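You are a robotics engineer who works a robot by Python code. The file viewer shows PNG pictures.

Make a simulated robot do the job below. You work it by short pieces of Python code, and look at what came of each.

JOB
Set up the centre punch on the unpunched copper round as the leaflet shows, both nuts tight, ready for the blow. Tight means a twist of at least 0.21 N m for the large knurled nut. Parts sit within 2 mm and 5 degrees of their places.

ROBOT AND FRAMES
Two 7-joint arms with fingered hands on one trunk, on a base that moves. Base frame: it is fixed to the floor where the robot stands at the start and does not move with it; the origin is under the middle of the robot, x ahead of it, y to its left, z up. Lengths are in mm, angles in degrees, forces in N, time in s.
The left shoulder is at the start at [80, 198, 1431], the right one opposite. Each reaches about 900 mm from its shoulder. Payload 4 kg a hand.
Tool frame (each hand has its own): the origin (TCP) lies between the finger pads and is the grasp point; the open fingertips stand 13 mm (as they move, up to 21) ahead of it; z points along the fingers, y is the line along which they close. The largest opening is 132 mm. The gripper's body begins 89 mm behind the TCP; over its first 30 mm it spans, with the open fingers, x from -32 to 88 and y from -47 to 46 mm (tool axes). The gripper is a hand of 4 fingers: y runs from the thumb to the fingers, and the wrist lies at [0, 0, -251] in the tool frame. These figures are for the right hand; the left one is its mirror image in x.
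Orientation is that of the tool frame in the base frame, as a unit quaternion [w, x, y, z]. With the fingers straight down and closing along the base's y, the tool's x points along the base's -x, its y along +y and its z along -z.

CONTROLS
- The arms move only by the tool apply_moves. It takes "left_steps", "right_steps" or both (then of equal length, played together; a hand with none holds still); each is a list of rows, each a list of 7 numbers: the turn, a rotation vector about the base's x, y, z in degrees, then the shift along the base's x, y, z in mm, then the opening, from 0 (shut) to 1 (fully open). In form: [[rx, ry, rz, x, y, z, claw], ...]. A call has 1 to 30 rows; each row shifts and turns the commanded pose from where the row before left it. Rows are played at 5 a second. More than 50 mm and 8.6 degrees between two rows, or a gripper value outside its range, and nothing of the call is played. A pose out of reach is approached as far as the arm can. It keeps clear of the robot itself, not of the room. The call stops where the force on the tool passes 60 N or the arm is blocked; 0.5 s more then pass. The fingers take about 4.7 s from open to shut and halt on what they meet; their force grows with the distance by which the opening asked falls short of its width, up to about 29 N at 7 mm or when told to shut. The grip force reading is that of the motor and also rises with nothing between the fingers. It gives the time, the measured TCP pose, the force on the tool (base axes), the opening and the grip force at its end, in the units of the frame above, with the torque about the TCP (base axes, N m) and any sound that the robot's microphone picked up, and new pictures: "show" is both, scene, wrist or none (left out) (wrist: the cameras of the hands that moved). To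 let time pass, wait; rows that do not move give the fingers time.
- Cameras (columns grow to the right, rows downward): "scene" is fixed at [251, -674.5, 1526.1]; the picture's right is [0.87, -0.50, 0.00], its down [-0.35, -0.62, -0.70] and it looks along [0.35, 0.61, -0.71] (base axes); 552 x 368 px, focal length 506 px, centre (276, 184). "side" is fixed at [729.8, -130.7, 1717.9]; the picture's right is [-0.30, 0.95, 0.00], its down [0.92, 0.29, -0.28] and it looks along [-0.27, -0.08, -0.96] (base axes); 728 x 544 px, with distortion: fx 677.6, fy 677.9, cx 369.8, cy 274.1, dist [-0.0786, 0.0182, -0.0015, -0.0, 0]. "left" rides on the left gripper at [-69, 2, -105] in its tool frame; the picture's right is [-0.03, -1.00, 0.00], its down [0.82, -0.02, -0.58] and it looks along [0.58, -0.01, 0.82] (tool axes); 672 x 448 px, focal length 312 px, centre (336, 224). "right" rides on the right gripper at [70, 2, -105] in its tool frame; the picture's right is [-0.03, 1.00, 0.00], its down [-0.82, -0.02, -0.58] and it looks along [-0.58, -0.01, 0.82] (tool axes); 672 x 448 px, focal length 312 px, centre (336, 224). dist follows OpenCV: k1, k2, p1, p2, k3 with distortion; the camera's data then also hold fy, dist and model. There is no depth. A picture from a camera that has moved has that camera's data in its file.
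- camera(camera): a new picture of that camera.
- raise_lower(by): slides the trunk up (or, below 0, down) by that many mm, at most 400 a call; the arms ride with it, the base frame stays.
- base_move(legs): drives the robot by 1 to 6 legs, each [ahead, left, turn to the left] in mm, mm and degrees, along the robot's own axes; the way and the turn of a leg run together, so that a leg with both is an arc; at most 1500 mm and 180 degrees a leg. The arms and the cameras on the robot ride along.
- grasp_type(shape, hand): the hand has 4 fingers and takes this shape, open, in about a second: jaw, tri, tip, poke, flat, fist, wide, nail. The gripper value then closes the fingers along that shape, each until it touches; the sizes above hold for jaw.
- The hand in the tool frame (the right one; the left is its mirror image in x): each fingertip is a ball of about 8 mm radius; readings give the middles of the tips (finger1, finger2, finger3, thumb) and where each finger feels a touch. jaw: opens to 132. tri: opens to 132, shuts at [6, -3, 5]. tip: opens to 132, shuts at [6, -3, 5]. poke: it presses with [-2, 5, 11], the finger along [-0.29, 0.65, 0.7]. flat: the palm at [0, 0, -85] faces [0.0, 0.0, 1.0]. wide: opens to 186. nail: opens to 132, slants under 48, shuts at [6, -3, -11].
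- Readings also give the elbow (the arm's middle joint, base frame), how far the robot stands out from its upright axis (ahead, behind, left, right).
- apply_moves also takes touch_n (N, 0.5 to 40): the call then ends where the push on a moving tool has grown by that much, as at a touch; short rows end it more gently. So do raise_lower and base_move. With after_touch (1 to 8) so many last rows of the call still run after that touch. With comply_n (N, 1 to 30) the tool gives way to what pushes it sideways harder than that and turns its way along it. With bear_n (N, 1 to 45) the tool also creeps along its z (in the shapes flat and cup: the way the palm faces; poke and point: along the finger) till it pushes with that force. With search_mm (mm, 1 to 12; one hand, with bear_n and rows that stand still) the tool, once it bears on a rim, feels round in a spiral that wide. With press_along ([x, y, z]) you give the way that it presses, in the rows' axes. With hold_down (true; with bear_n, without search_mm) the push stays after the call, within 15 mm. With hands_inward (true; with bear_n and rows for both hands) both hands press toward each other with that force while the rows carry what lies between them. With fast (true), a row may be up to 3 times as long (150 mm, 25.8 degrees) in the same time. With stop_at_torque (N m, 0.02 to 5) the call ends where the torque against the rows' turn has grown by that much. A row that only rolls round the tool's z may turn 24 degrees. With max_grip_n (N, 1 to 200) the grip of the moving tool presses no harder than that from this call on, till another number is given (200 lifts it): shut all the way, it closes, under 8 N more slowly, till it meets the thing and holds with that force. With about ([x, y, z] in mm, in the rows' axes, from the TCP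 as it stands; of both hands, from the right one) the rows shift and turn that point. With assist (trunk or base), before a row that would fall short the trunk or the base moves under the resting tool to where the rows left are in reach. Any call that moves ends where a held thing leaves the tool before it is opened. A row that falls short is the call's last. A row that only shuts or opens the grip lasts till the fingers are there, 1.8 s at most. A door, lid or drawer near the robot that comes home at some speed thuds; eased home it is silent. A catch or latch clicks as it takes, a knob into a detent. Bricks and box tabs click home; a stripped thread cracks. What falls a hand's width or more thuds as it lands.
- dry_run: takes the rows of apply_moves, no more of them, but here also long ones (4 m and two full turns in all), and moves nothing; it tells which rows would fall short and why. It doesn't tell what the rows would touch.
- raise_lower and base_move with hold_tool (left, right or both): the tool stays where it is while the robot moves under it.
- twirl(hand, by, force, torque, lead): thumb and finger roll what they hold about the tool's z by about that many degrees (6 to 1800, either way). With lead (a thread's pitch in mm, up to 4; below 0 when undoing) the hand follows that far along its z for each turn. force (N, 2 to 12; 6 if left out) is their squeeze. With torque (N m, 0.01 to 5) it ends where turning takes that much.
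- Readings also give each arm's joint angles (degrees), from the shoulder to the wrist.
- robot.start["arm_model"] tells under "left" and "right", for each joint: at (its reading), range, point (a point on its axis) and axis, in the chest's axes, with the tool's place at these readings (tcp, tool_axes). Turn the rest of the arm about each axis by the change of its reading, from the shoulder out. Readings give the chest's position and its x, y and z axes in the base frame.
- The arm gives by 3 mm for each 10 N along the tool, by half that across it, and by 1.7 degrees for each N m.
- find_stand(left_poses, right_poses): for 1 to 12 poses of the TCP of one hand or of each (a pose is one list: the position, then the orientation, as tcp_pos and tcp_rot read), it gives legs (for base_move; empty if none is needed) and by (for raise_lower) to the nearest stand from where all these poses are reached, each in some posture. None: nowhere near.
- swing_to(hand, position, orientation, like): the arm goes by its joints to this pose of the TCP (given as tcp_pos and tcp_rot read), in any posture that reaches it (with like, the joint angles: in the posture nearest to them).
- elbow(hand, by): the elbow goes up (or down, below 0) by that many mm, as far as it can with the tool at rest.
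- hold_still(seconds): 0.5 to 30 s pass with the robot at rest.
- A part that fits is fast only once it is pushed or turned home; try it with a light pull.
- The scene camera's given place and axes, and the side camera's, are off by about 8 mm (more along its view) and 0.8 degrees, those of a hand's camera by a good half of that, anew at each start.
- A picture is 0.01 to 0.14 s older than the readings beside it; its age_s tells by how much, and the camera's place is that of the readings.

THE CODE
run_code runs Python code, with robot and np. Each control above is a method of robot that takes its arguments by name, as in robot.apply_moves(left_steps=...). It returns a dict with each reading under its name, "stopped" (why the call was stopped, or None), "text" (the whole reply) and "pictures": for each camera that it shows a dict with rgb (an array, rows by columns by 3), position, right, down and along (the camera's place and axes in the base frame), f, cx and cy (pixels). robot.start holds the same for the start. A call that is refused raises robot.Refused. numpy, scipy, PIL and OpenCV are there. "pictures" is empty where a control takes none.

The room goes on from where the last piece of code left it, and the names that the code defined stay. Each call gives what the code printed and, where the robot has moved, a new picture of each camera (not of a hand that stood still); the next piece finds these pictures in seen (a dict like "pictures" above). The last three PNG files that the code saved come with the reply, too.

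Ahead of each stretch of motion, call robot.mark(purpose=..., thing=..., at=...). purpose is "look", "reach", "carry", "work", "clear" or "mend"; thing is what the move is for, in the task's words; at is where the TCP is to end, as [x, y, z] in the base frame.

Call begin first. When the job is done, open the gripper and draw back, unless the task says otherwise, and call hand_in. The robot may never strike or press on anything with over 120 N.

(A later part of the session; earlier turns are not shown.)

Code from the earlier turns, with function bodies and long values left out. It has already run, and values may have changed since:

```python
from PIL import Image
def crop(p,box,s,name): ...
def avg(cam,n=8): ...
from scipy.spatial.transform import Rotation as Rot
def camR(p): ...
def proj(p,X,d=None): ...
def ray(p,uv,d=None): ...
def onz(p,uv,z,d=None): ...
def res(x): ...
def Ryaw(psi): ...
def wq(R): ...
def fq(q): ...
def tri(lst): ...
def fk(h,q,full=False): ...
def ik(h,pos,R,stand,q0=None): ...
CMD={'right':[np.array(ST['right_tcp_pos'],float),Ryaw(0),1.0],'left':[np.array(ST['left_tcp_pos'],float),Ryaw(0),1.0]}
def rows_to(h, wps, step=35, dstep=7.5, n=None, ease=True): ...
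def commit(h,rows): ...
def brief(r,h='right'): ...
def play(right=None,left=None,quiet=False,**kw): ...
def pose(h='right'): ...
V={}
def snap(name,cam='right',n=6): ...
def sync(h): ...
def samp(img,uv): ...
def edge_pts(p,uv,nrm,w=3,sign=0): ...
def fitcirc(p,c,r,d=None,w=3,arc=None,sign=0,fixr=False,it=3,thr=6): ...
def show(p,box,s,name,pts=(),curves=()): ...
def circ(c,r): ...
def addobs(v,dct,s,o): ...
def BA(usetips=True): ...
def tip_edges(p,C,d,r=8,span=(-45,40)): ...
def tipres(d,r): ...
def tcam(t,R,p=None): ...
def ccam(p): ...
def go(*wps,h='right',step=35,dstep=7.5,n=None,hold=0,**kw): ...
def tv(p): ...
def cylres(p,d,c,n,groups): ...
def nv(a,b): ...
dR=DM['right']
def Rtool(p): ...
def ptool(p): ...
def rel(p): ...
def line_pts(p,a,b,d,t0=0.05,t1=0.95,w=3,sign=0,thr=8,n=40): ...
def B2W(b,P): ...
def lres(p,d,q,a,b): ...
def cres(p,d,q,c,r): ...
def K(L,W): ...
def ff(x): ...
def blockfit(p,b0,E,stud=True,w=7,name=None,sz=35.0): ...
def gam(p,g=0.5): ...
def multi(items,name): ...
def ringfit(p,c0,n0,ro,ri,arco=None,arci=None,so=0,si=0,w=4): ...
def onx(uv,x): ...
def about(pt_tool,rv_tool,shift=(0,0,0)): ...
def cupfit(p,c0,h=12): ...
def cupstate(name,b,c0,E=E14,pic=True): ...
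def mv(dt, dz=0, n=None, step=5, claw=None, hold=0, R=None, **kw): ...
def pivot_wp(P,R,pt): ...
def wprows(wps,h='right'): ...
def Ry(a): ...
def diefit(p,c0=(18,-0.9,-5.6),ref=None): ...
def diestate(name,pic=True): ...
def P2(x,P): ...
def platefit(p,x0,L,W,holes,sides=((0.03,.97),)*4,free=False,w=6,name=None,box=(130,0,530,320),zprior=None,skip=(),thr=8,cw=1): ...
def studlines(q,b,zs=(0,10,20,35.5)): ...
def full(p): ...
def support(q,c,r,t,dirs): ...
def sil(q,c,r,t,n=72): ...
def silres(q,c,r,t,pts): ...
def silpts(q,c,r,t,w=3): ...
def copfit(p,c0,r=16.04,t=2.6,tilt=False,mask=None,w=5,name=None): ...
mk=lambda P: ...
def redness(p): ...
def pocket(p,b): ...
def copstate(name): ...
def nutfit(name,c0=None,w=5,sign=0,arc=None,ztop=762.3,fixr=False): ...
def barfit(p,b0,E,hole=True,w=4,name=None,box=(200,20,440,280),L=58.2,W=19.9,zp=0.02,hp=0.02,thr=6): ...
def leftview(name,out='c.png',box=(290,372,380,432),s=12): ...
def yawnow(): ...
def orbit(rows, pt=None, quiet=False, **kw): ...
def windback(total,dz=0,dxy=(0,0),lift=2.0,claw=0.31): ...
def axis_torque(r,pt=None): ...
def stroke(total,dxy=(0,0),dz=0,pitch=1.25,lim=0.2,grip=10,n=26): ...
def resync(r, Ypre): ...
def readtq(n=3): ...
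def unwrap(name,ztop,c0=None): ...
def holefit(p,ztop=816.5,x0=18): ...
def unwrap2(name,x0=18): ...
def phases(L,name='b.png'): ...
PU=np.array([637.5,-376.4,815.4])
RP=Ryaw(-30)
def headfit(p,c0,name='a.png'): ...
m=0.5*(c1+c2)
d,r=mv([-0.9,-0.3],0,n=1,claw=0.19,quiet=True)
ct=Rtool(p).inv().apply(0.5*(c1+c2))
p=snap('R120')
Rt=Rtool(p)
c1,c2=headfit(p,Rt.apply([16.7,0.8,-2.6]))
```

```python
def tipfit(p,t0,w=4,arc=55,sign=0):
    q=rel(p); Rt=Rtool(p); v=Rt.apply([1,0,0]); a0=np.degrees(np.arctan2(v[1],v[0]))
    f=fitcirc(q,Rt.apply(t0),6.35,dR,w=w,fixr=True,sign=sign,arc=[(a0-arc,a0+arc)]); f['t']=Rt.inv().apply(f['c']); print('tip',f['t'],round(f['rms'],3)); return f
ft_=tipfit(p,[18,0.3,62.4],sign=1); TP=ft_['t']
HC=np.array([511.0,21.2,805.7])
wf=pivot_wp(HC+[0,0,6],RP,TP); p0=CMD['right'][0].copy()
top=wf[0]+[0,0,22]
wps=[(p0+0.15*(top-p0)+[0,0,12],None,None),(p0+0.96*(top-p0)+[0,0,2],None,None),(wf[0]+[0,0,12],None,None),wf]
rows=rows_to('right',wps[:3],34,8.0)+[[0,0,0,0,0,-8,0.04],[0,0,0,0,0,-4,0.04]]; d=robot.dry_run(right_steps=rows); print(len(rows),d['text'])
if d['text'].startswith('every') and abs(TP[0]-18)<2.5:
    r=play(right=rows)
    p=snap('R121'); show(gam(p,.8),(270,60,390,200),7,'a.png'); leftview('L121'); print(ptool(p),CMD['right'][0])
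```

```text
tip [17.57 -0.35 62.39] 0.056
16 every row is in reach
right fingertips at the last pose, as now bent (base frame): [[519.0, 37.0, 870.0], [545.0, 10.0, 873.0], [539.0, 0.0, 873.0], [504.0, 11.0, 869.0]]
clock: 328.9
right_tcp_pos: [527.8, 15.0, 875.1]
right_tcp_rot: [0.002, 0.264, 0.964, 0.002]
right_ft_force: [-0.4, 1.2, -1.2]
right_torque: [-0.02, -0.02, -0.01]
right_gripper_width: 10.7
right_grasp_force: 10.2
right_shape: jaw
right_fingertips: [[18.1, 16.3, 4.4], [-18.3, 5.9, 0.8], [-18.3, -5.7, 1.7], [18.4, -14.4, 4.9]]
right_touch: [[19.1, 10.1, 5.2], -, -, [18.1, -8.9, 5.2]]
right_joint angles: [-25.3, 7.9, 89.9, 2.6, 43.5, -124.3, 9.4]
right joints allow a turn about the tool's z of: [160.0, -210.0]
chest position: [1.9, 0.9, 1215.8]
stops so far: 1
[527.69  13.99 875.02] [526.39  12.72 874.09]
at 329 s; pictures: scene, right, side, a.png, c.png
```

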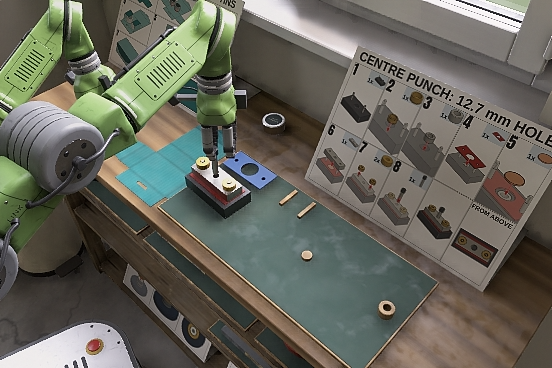

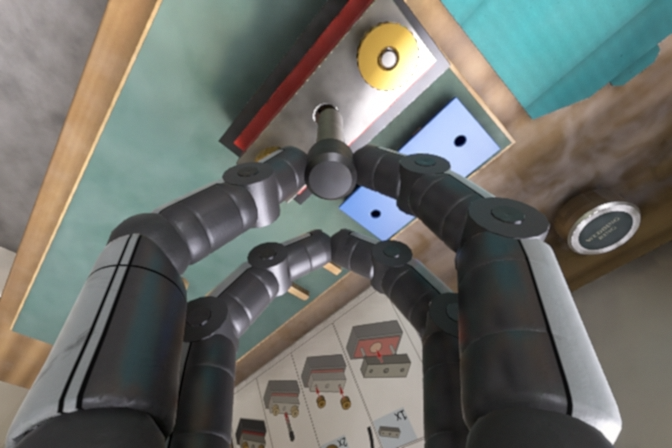

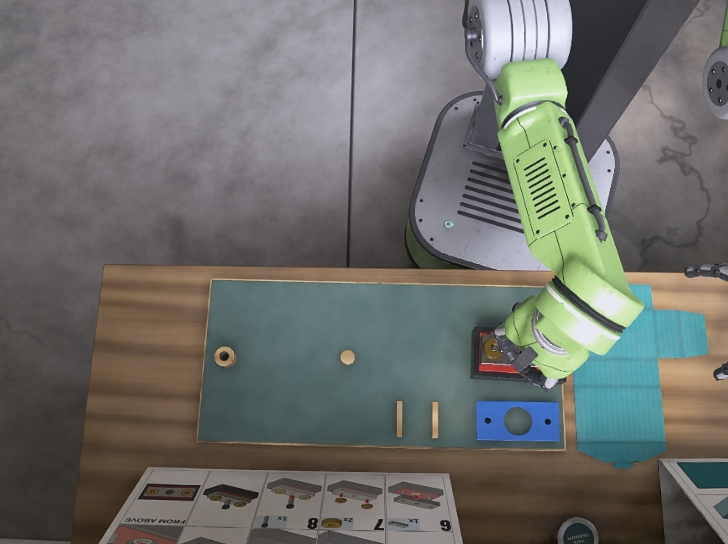

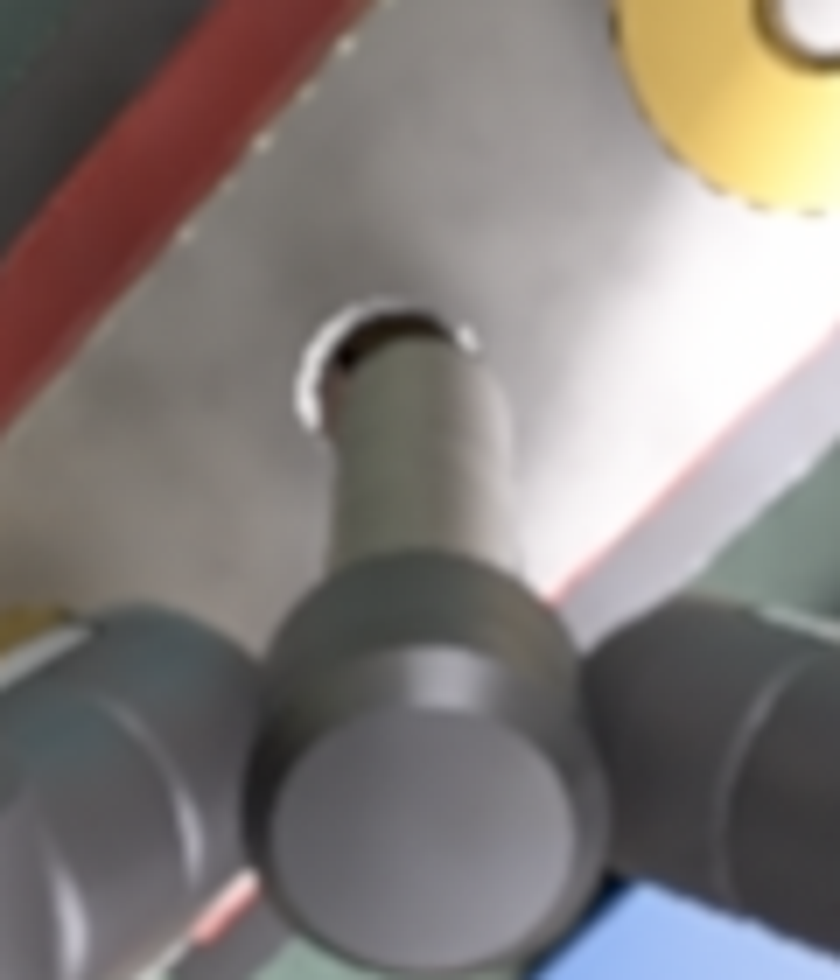

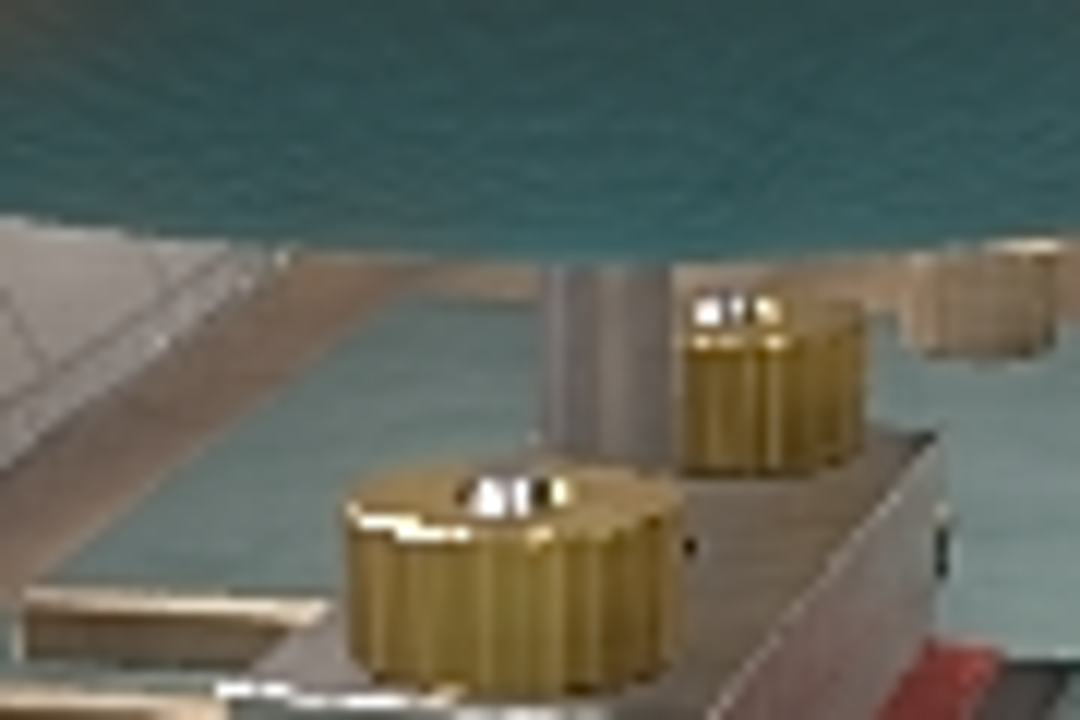

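```python
def tiphole(p,name='a.png',h0=(17.3,-2)):
    q=rel(p); Rt=Rtool(p); v=Rt.apply([1,0,0]); a0=np.degrees(np.arctan2(v[1],v[0]))
    f=tipfit(p,TP,w=2,arc=45,sign=-1)
    c=Rt.apply([h0[0],h0[1],ptool(p)[2]-805.4]); g=fitcirc(q,c,6.6,dR,w=2.5,fixr=True,sign=1,arc=[(a0-45,a0+100)])
    print('hole',Rt.inv().apply(g['c']),g['rms'],'hole-tip (base)',g['c']-f['c'],'hole-TP',g['c']-Rt.apply(TP))
    show(gam(p,.8),(300,88,360,148),14,name,pts=[f['pts'],g['pts']],curves=[proj(q,circ(g['c'],6.6),dR),proj(q,circ(Rt.apply(TP),6.35),dR)])
    return g['c']-Rt.apply(TP)
e=tiphole(V['R121']); c1,c2=headfit(p,Rtool(p).apply([16.7,0.8,-2.6]),'b.png'); print('axis (tip-head), base',Rtool(p).apply(TP)-0.5*(c1+c2))
```

```text
tip [17.95 -0.32 62.39] 0.057
hole [17.7  -2.11 69.62] 0.048172658752923425 hole-tip (base) [-0.67 -1.64 -7.23] hole-TP [-0.98 -1.41 -7.23]
head top [16.03  1.99 -0.59] 0.4650461204206717 head bottom [17.24  0.66 12.4 ] 0.033310226798406006 tcp [527.69  13.99 875.02]
axis (tip-head), base [ -1.41  -0.77 -56.5 ]
at 329 s; pictures: a.png, b.png
```

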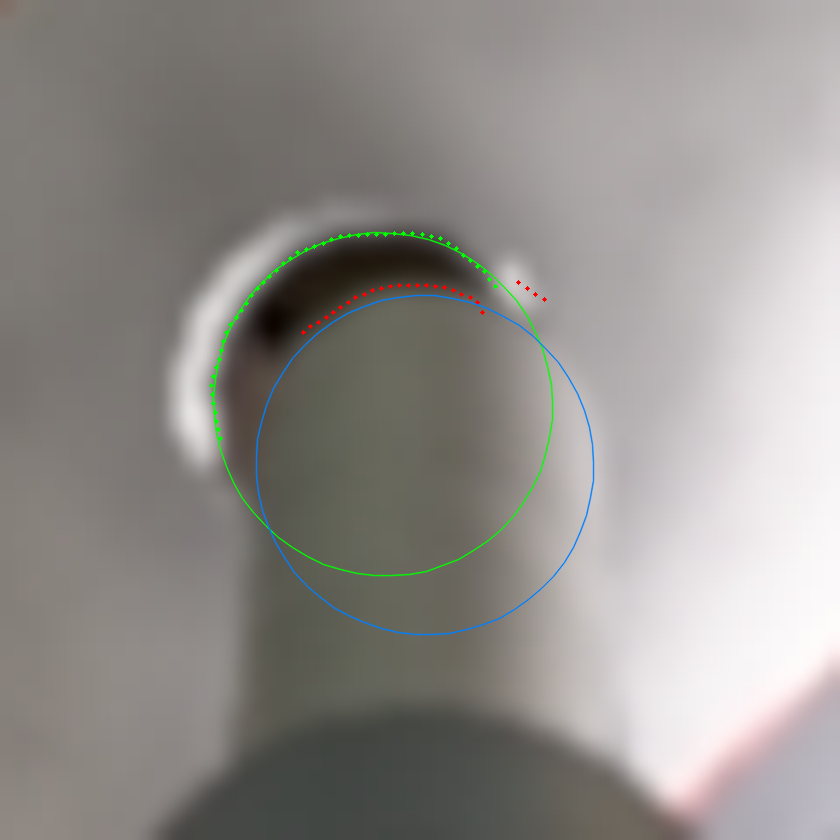

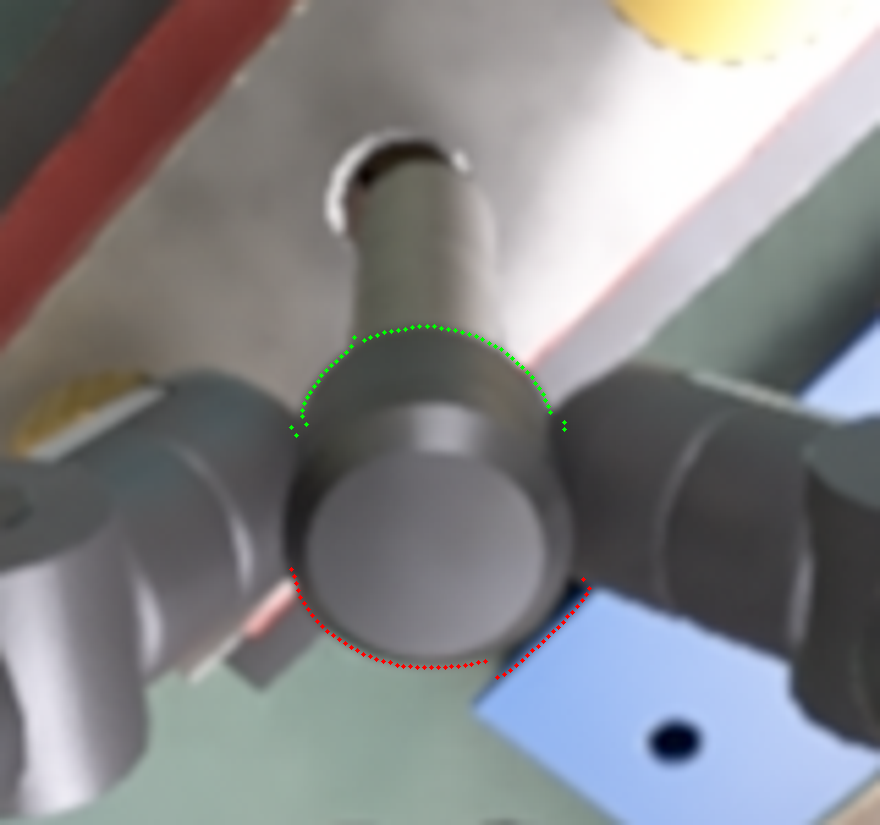

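```python
TP=np.array([17.72,-0.34,62.4]); Rt=Rtool(p)
ax=Rt.apply(TP-[17.03,0.75,5.9]); ax/=np.linalg.norm(ax); rv=np.cross(ax,[0,0,-1]); print(np.degrees(rv))
P=CMD['right'][0]+CMD['right'][1].apply(TP)+[-0.65,-1.25,-5.0]
R1=Rot.from_rotvec(rv)*CMD['right'][1]
r=go(pivot_wp(P,R1,TP),n=3)
p=snap('R122'); e=tiphole(p,h0=(17.7,-0.4)); print(ptool(p),CMD['right'][0])
```

```text
[ 0.39 -0.91  0.  ]
clock: 330.2
right_tcp_pos: [526.3, 13.1, 869.5]
right_tcp_rot: [0.007, 0.264, 0.965, 0.006]
right_ft_force: [0.2, 0.5, -1.7]
right_torque: [0.0, -0.01, 0.04]
right_gripper_width: 10.7
right_grasp_force: 10.1
right_shape: jaw
right_fingertips: [[18.1, 16.3, 4.4], [-18.3, 5.9, 0.8], [-18.3, -5.7, 1.7], [18.4, -14.4, 4.9]]
right_touch: [[19.5, 9.9, 5.2], -, -, [18.0, -9.2, 5.9]]
right_joint angles: [-25.3, 4.8, 88.6, 8.5, 44.2, -125.7, 10.2]
right joints allow a turn about the tool's z of: [160.0, -210.0]
chest position: [1.9, 0.9, 1215.8]
stops so far: 1
tip [17.46  0.43 62.42] 0.121
hole [17.63 -0.29 64.53] 0.058035470780613 hole-tip (base) [-0.48 -0.52 -2.13] hole-TP [ 0.14  0.02 -2.13]
[525.85  12.83 869.93] [524.74  11.04 869.27]
at 330 s; pictures: scene, right, side, a.png
```

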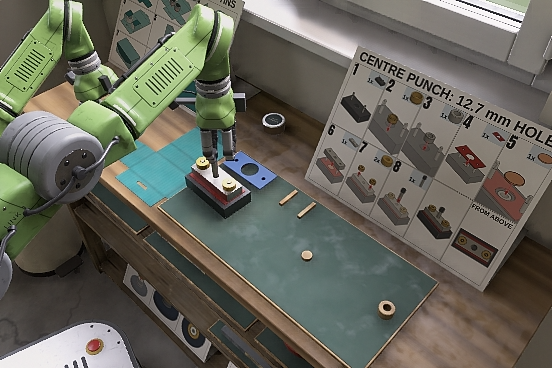

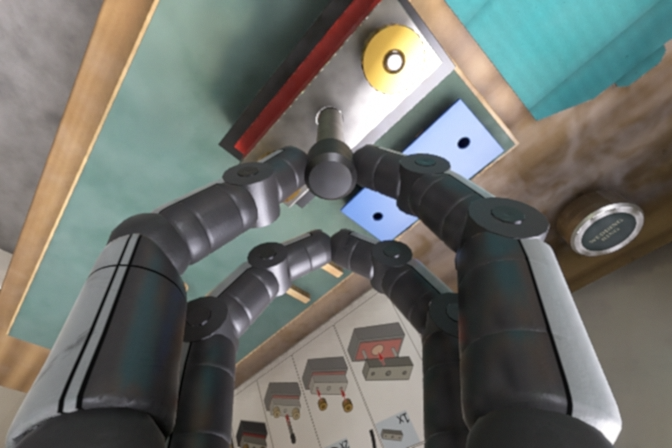

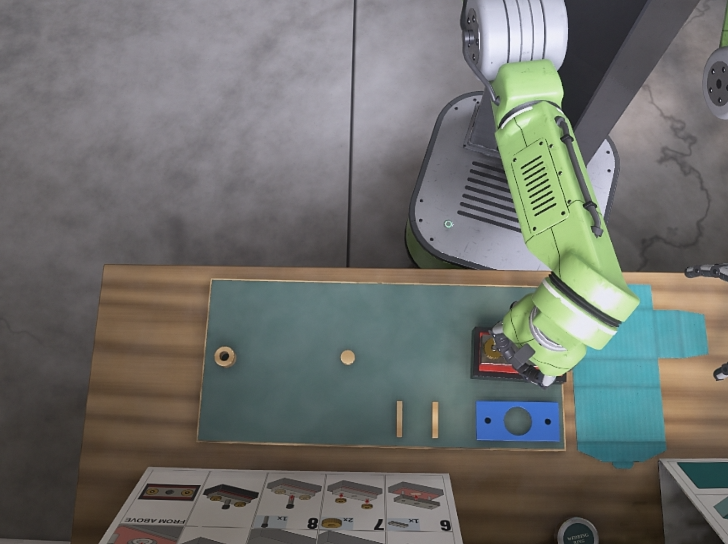

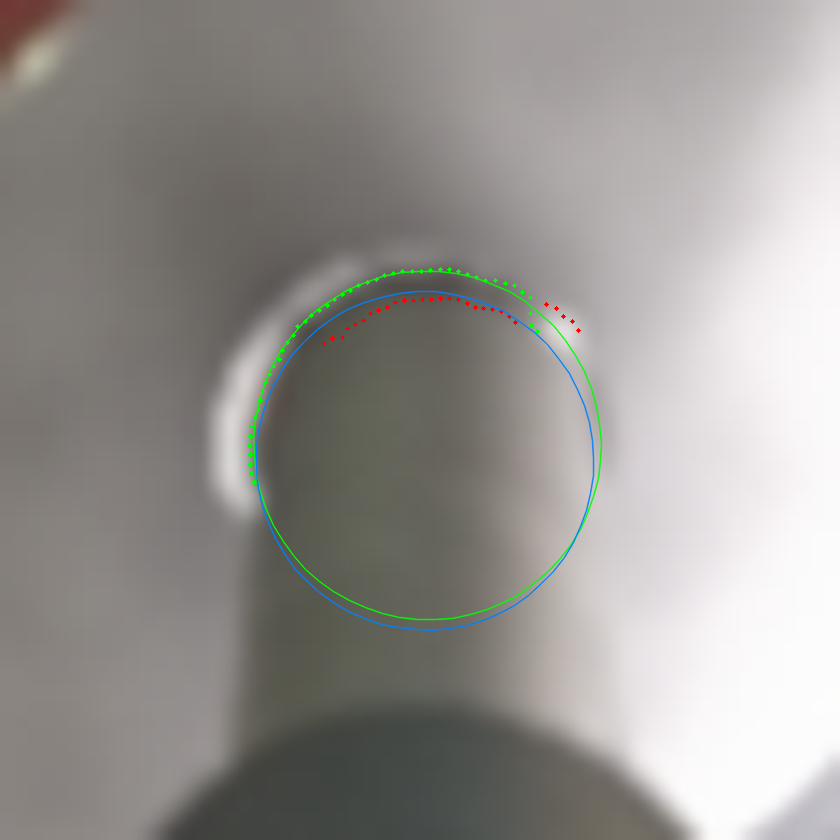

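```python
z0=CMD['right'][0][2]
r=play(right=[[0,0,0,0,0,-z,0.04] for z in [1]*5+[2]*7+[1]*6],touch_n=2.5)
p=snap('R123'); show(gam(p,.8),(270,80,390,210),7,'a.png'); leftview('L123'); print(ptool(p))
```

```text
clock: 334.3
right_tcp_pos: [526.0, 12.0, 847.3]
right_tcp_rot: [0.007, 0.265, 0.964, 0.006]
right_ft_force: [1.3, 0.1, 0.3]
right_torque: [0.03, 0.01, 0.02]
right_gripper_width: 10.6
right_grasp_force: 10.0
right_shape: jaw
right_fingertips: [[18.1, 16.3, 4.4], [-18.3, 5.9, 0.8], [-18.3, -5.7, 1.7], [18.4, -14.4, 4.9]]
right_touch: [[19.5, 10.2, 5.4], -, -, [17.3, -8.8, 5.6]]
right_joint angles: [-25.2, 3.3, 81.3, 18.1, 45.1, -127.2, 11.1]
right joints allow a turn about the tool's z of: [160.0, -210.0]
chest position: [1.8, 0.8, 1215.8]
stops so far: 1
stopped in row 18 (right hand): the force on the tool changed by as much as was asked; the commanded pose now lies on the row's line, as far along as the tool got
STOPPED: stopped in row 18 (right hand): the force on the tool changed by as much as was asked; the commanded pose now lies on the row's line, as far along as the tool got
[526.26  12.02 847.41]
at 334 s; pictures: scene, right, side, a.png, c.png
```

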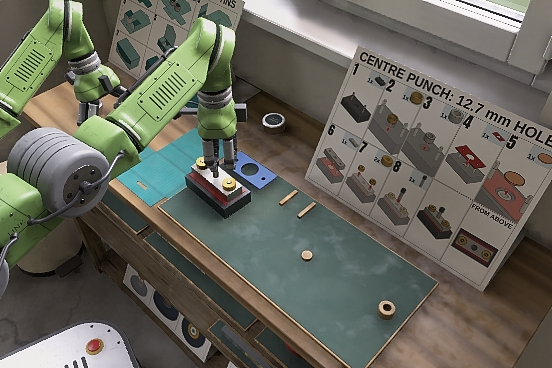

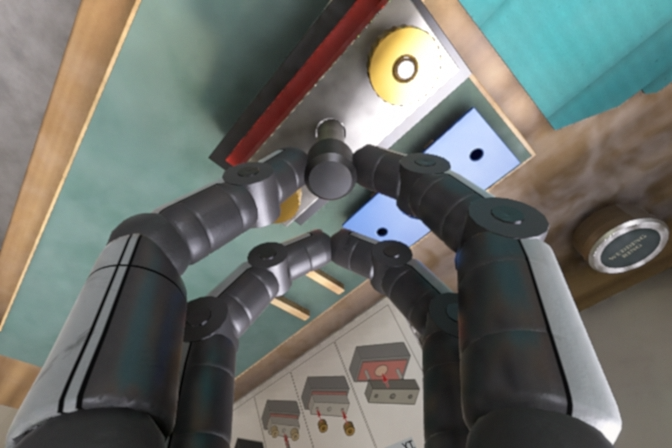

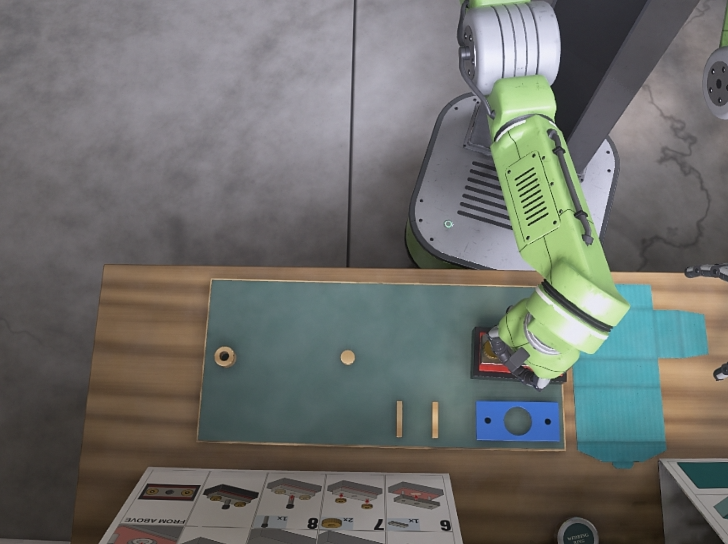

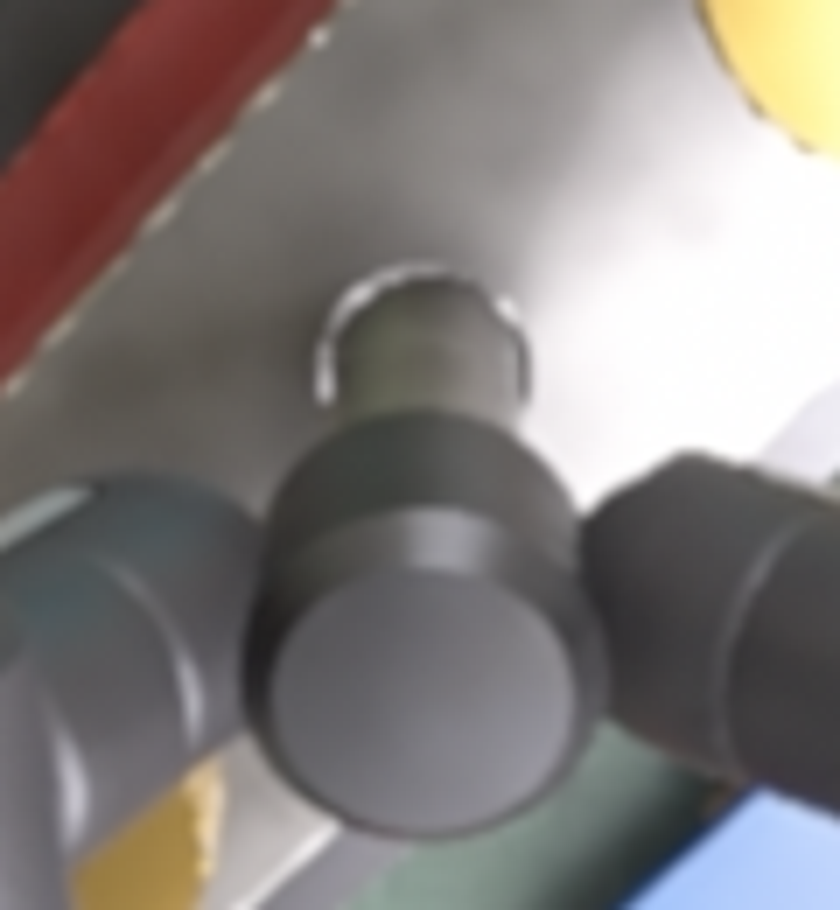

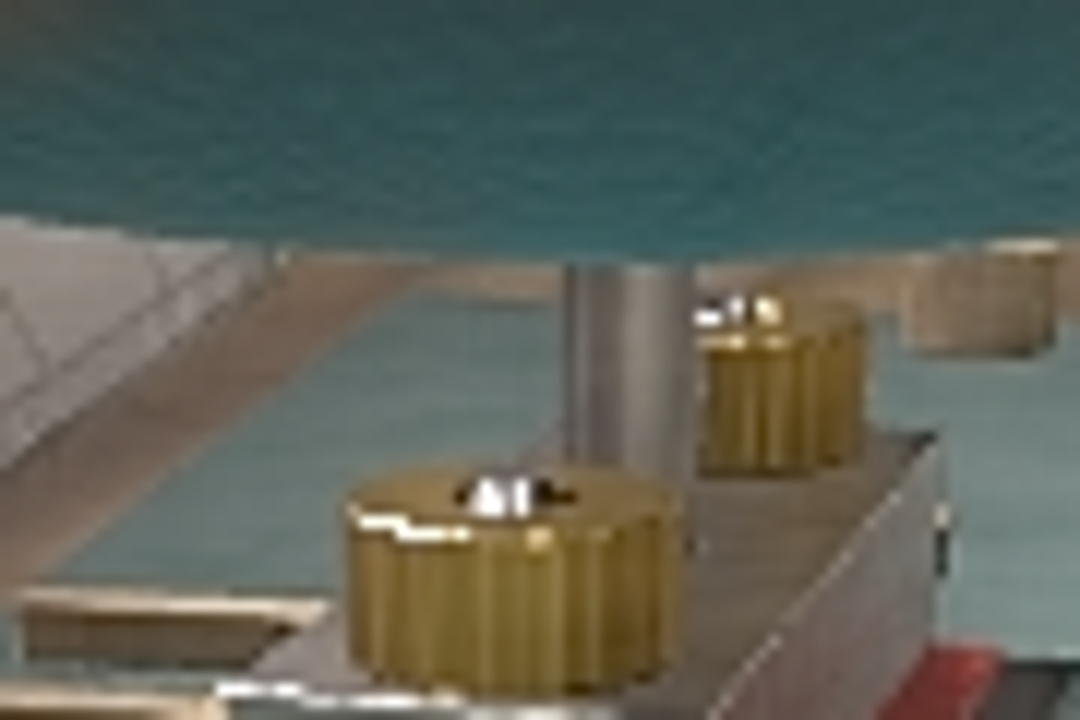

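```python
CMD['right'][0][2]=847.2; p0=CMD['right'][0].copy()
end=np.array([490.,-70.,935.])
robot.mark(purpose='clear',thing='centre punch',at=[float(v) for v in end])
rows=[[0,0,0,0,0,0,0.26]]
sv=list(CMD['right']); commit('right',rows); rows+=rows_to('right',[(p0+[0,0,36],None,0.32),(p0+[-10,-25,70],None,0.45),(end,RP,0.6)],22,7.5); CMD['right']=sv
r=play(right=rows)
p=snap('R124'); Image.fromarray(p['rgb']).resize((1344,896),Image.BICUBIC).save('a.png')
ps=snap('S124','scene'); pd=snap('D124','side')
a=Image.fromarray(gam(ps,.8)['rgb']).crop((175,135,275,225)).resize((800,720),Image.BICUBIC)
b=Image.fromarray(gam(pd,.8)['rgb']).crop((460,300,580,408)).resize((800,720),Image.BICUBIC)
Image.fromarray(np.hstack([np.array(a),np.array(b)])).save('b.png'); leftview('L124',box=(270,330,400,420),s=8)
```

```text
clock: 337.7
right_tcp_pos: [492.0, -67.9, 935.7]
right_tcp_rot: [0.003, 0.263, 0.965, 0.002]
right_ft_force: [0.2, -0.3, 0.9]
right_torque: [0.01, -0.01, 0.0]
right_gripper_width: 78.7
right_grasp_force: 0.0
right_shape: jaw
right_fingertips: [[17.8, 47.3, 5.5], [-17.9, 46.8, 4.4], [-18.0, -47.2, 4.7], [17.9, -47.4, 4.7]]
right_joint angles: [-17.4, -9.6, 96.4, 31.2, 71.9, -161.4, 29.9]
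right joints allow a turn about the tool's z of: [140.0, -200.0]
chest position: [1.8, 0.6, 1215.8]
stops so far: 1
at 338 s; pictures: scene, right, side, a.png, b.png, c.png
```

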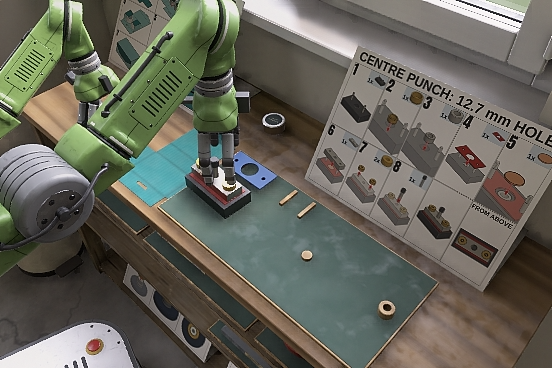

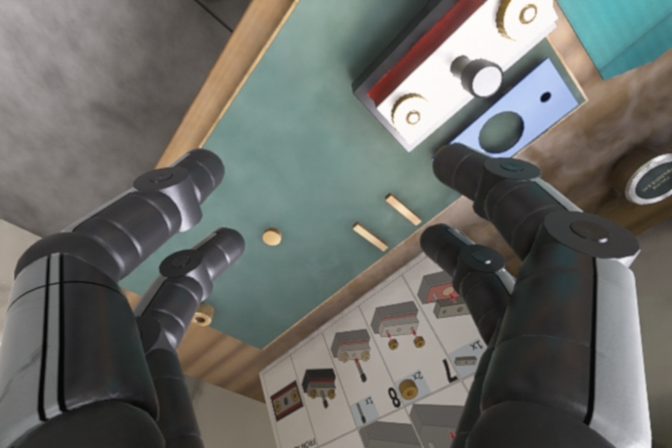

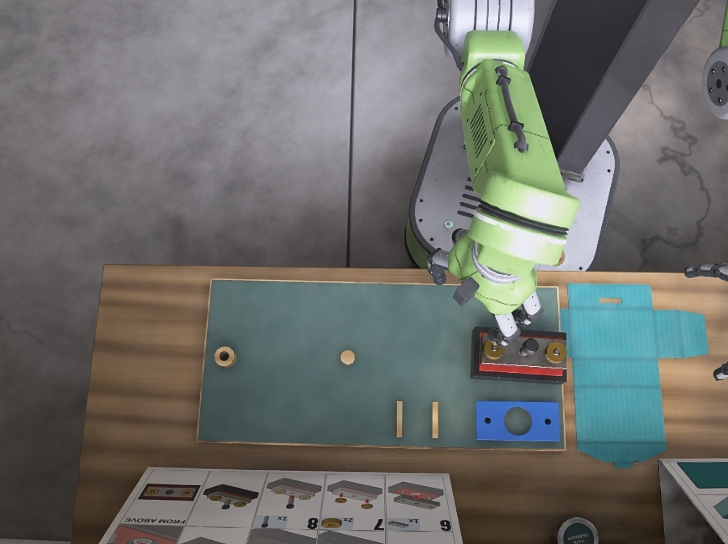

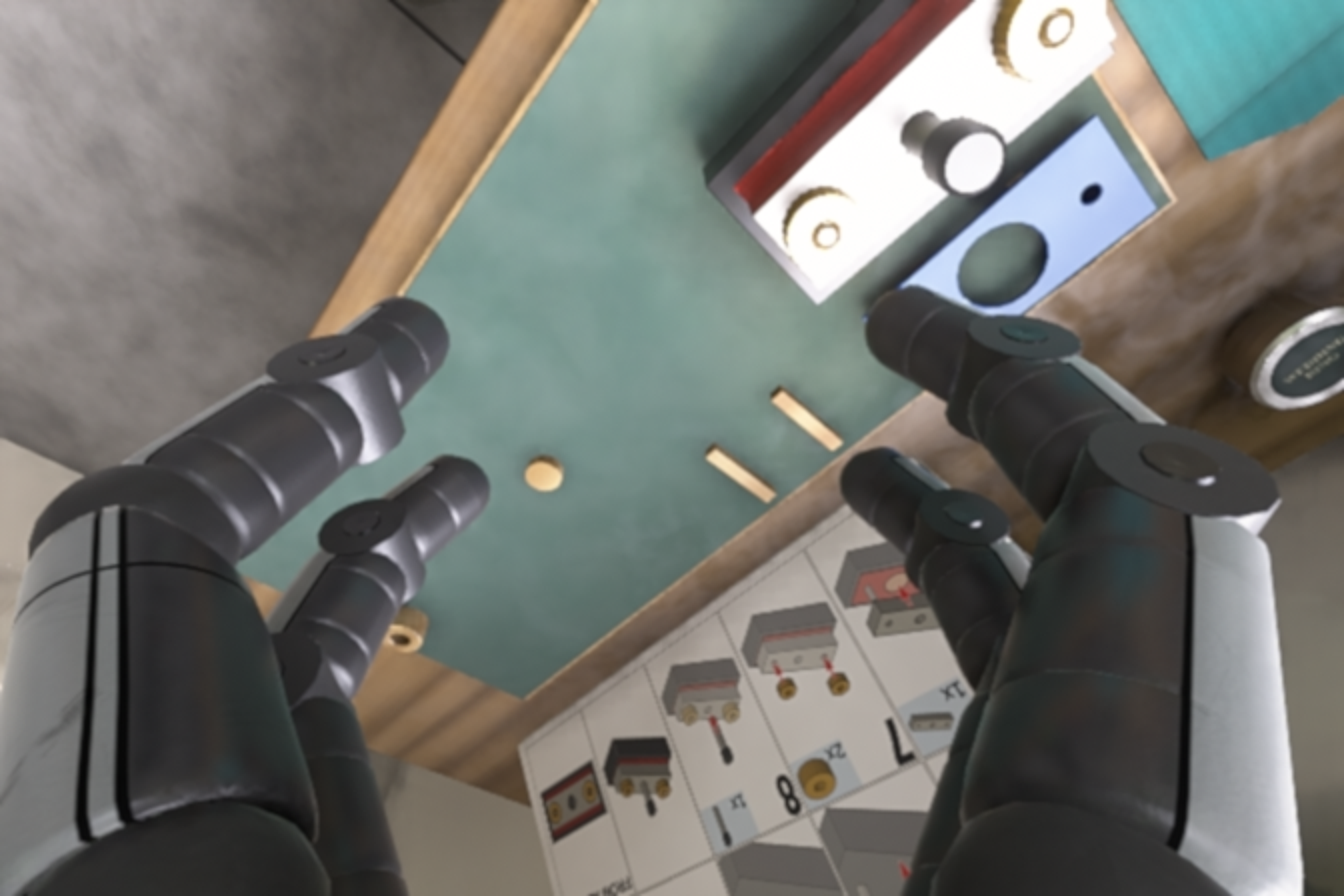

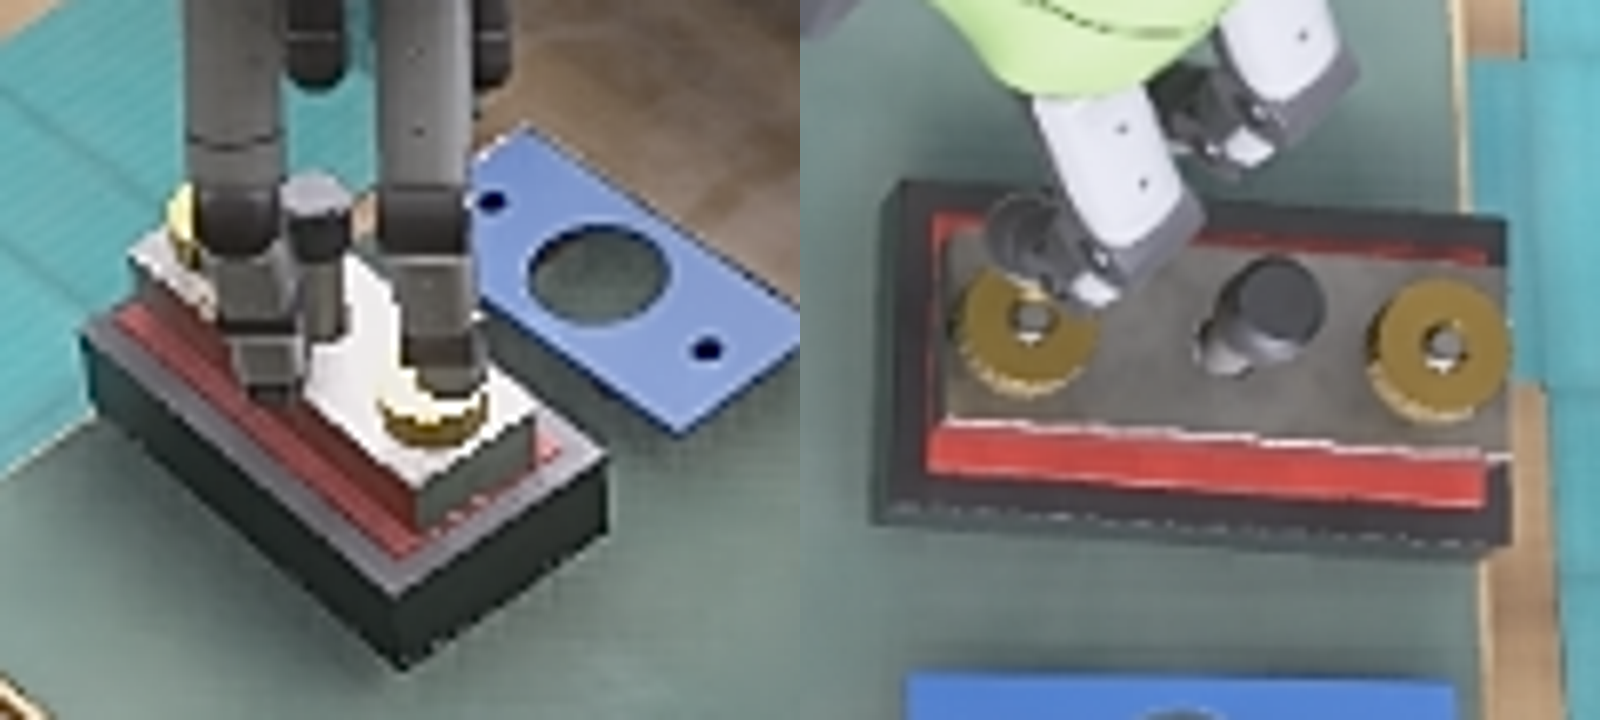

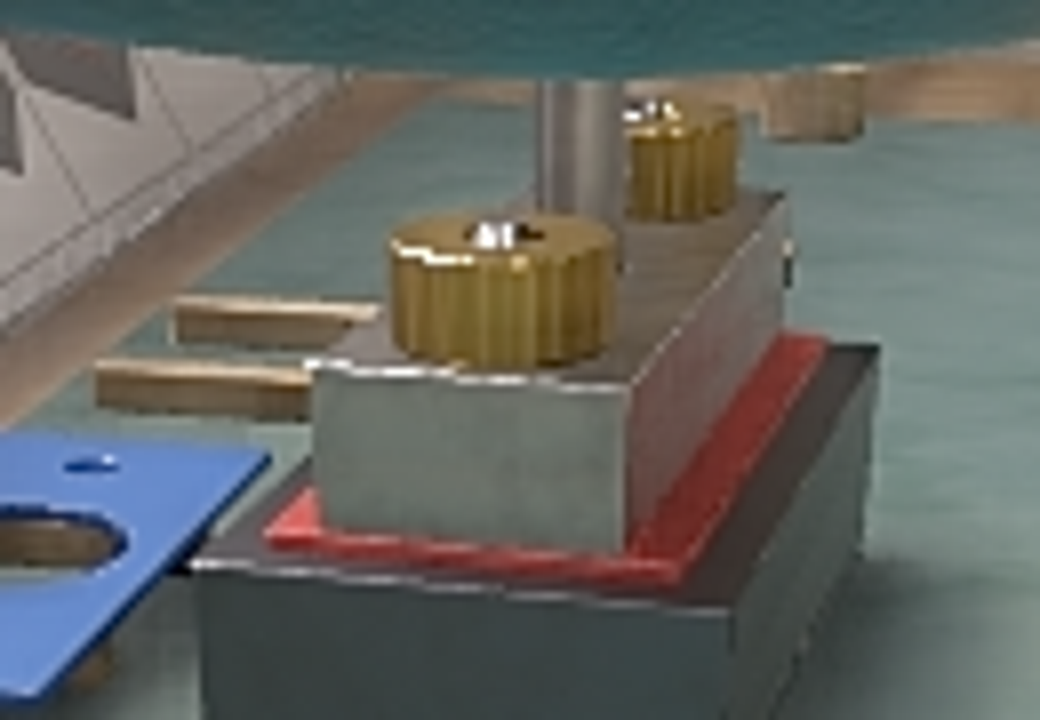

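Request:
hand_in()

```text
Handed in.
```

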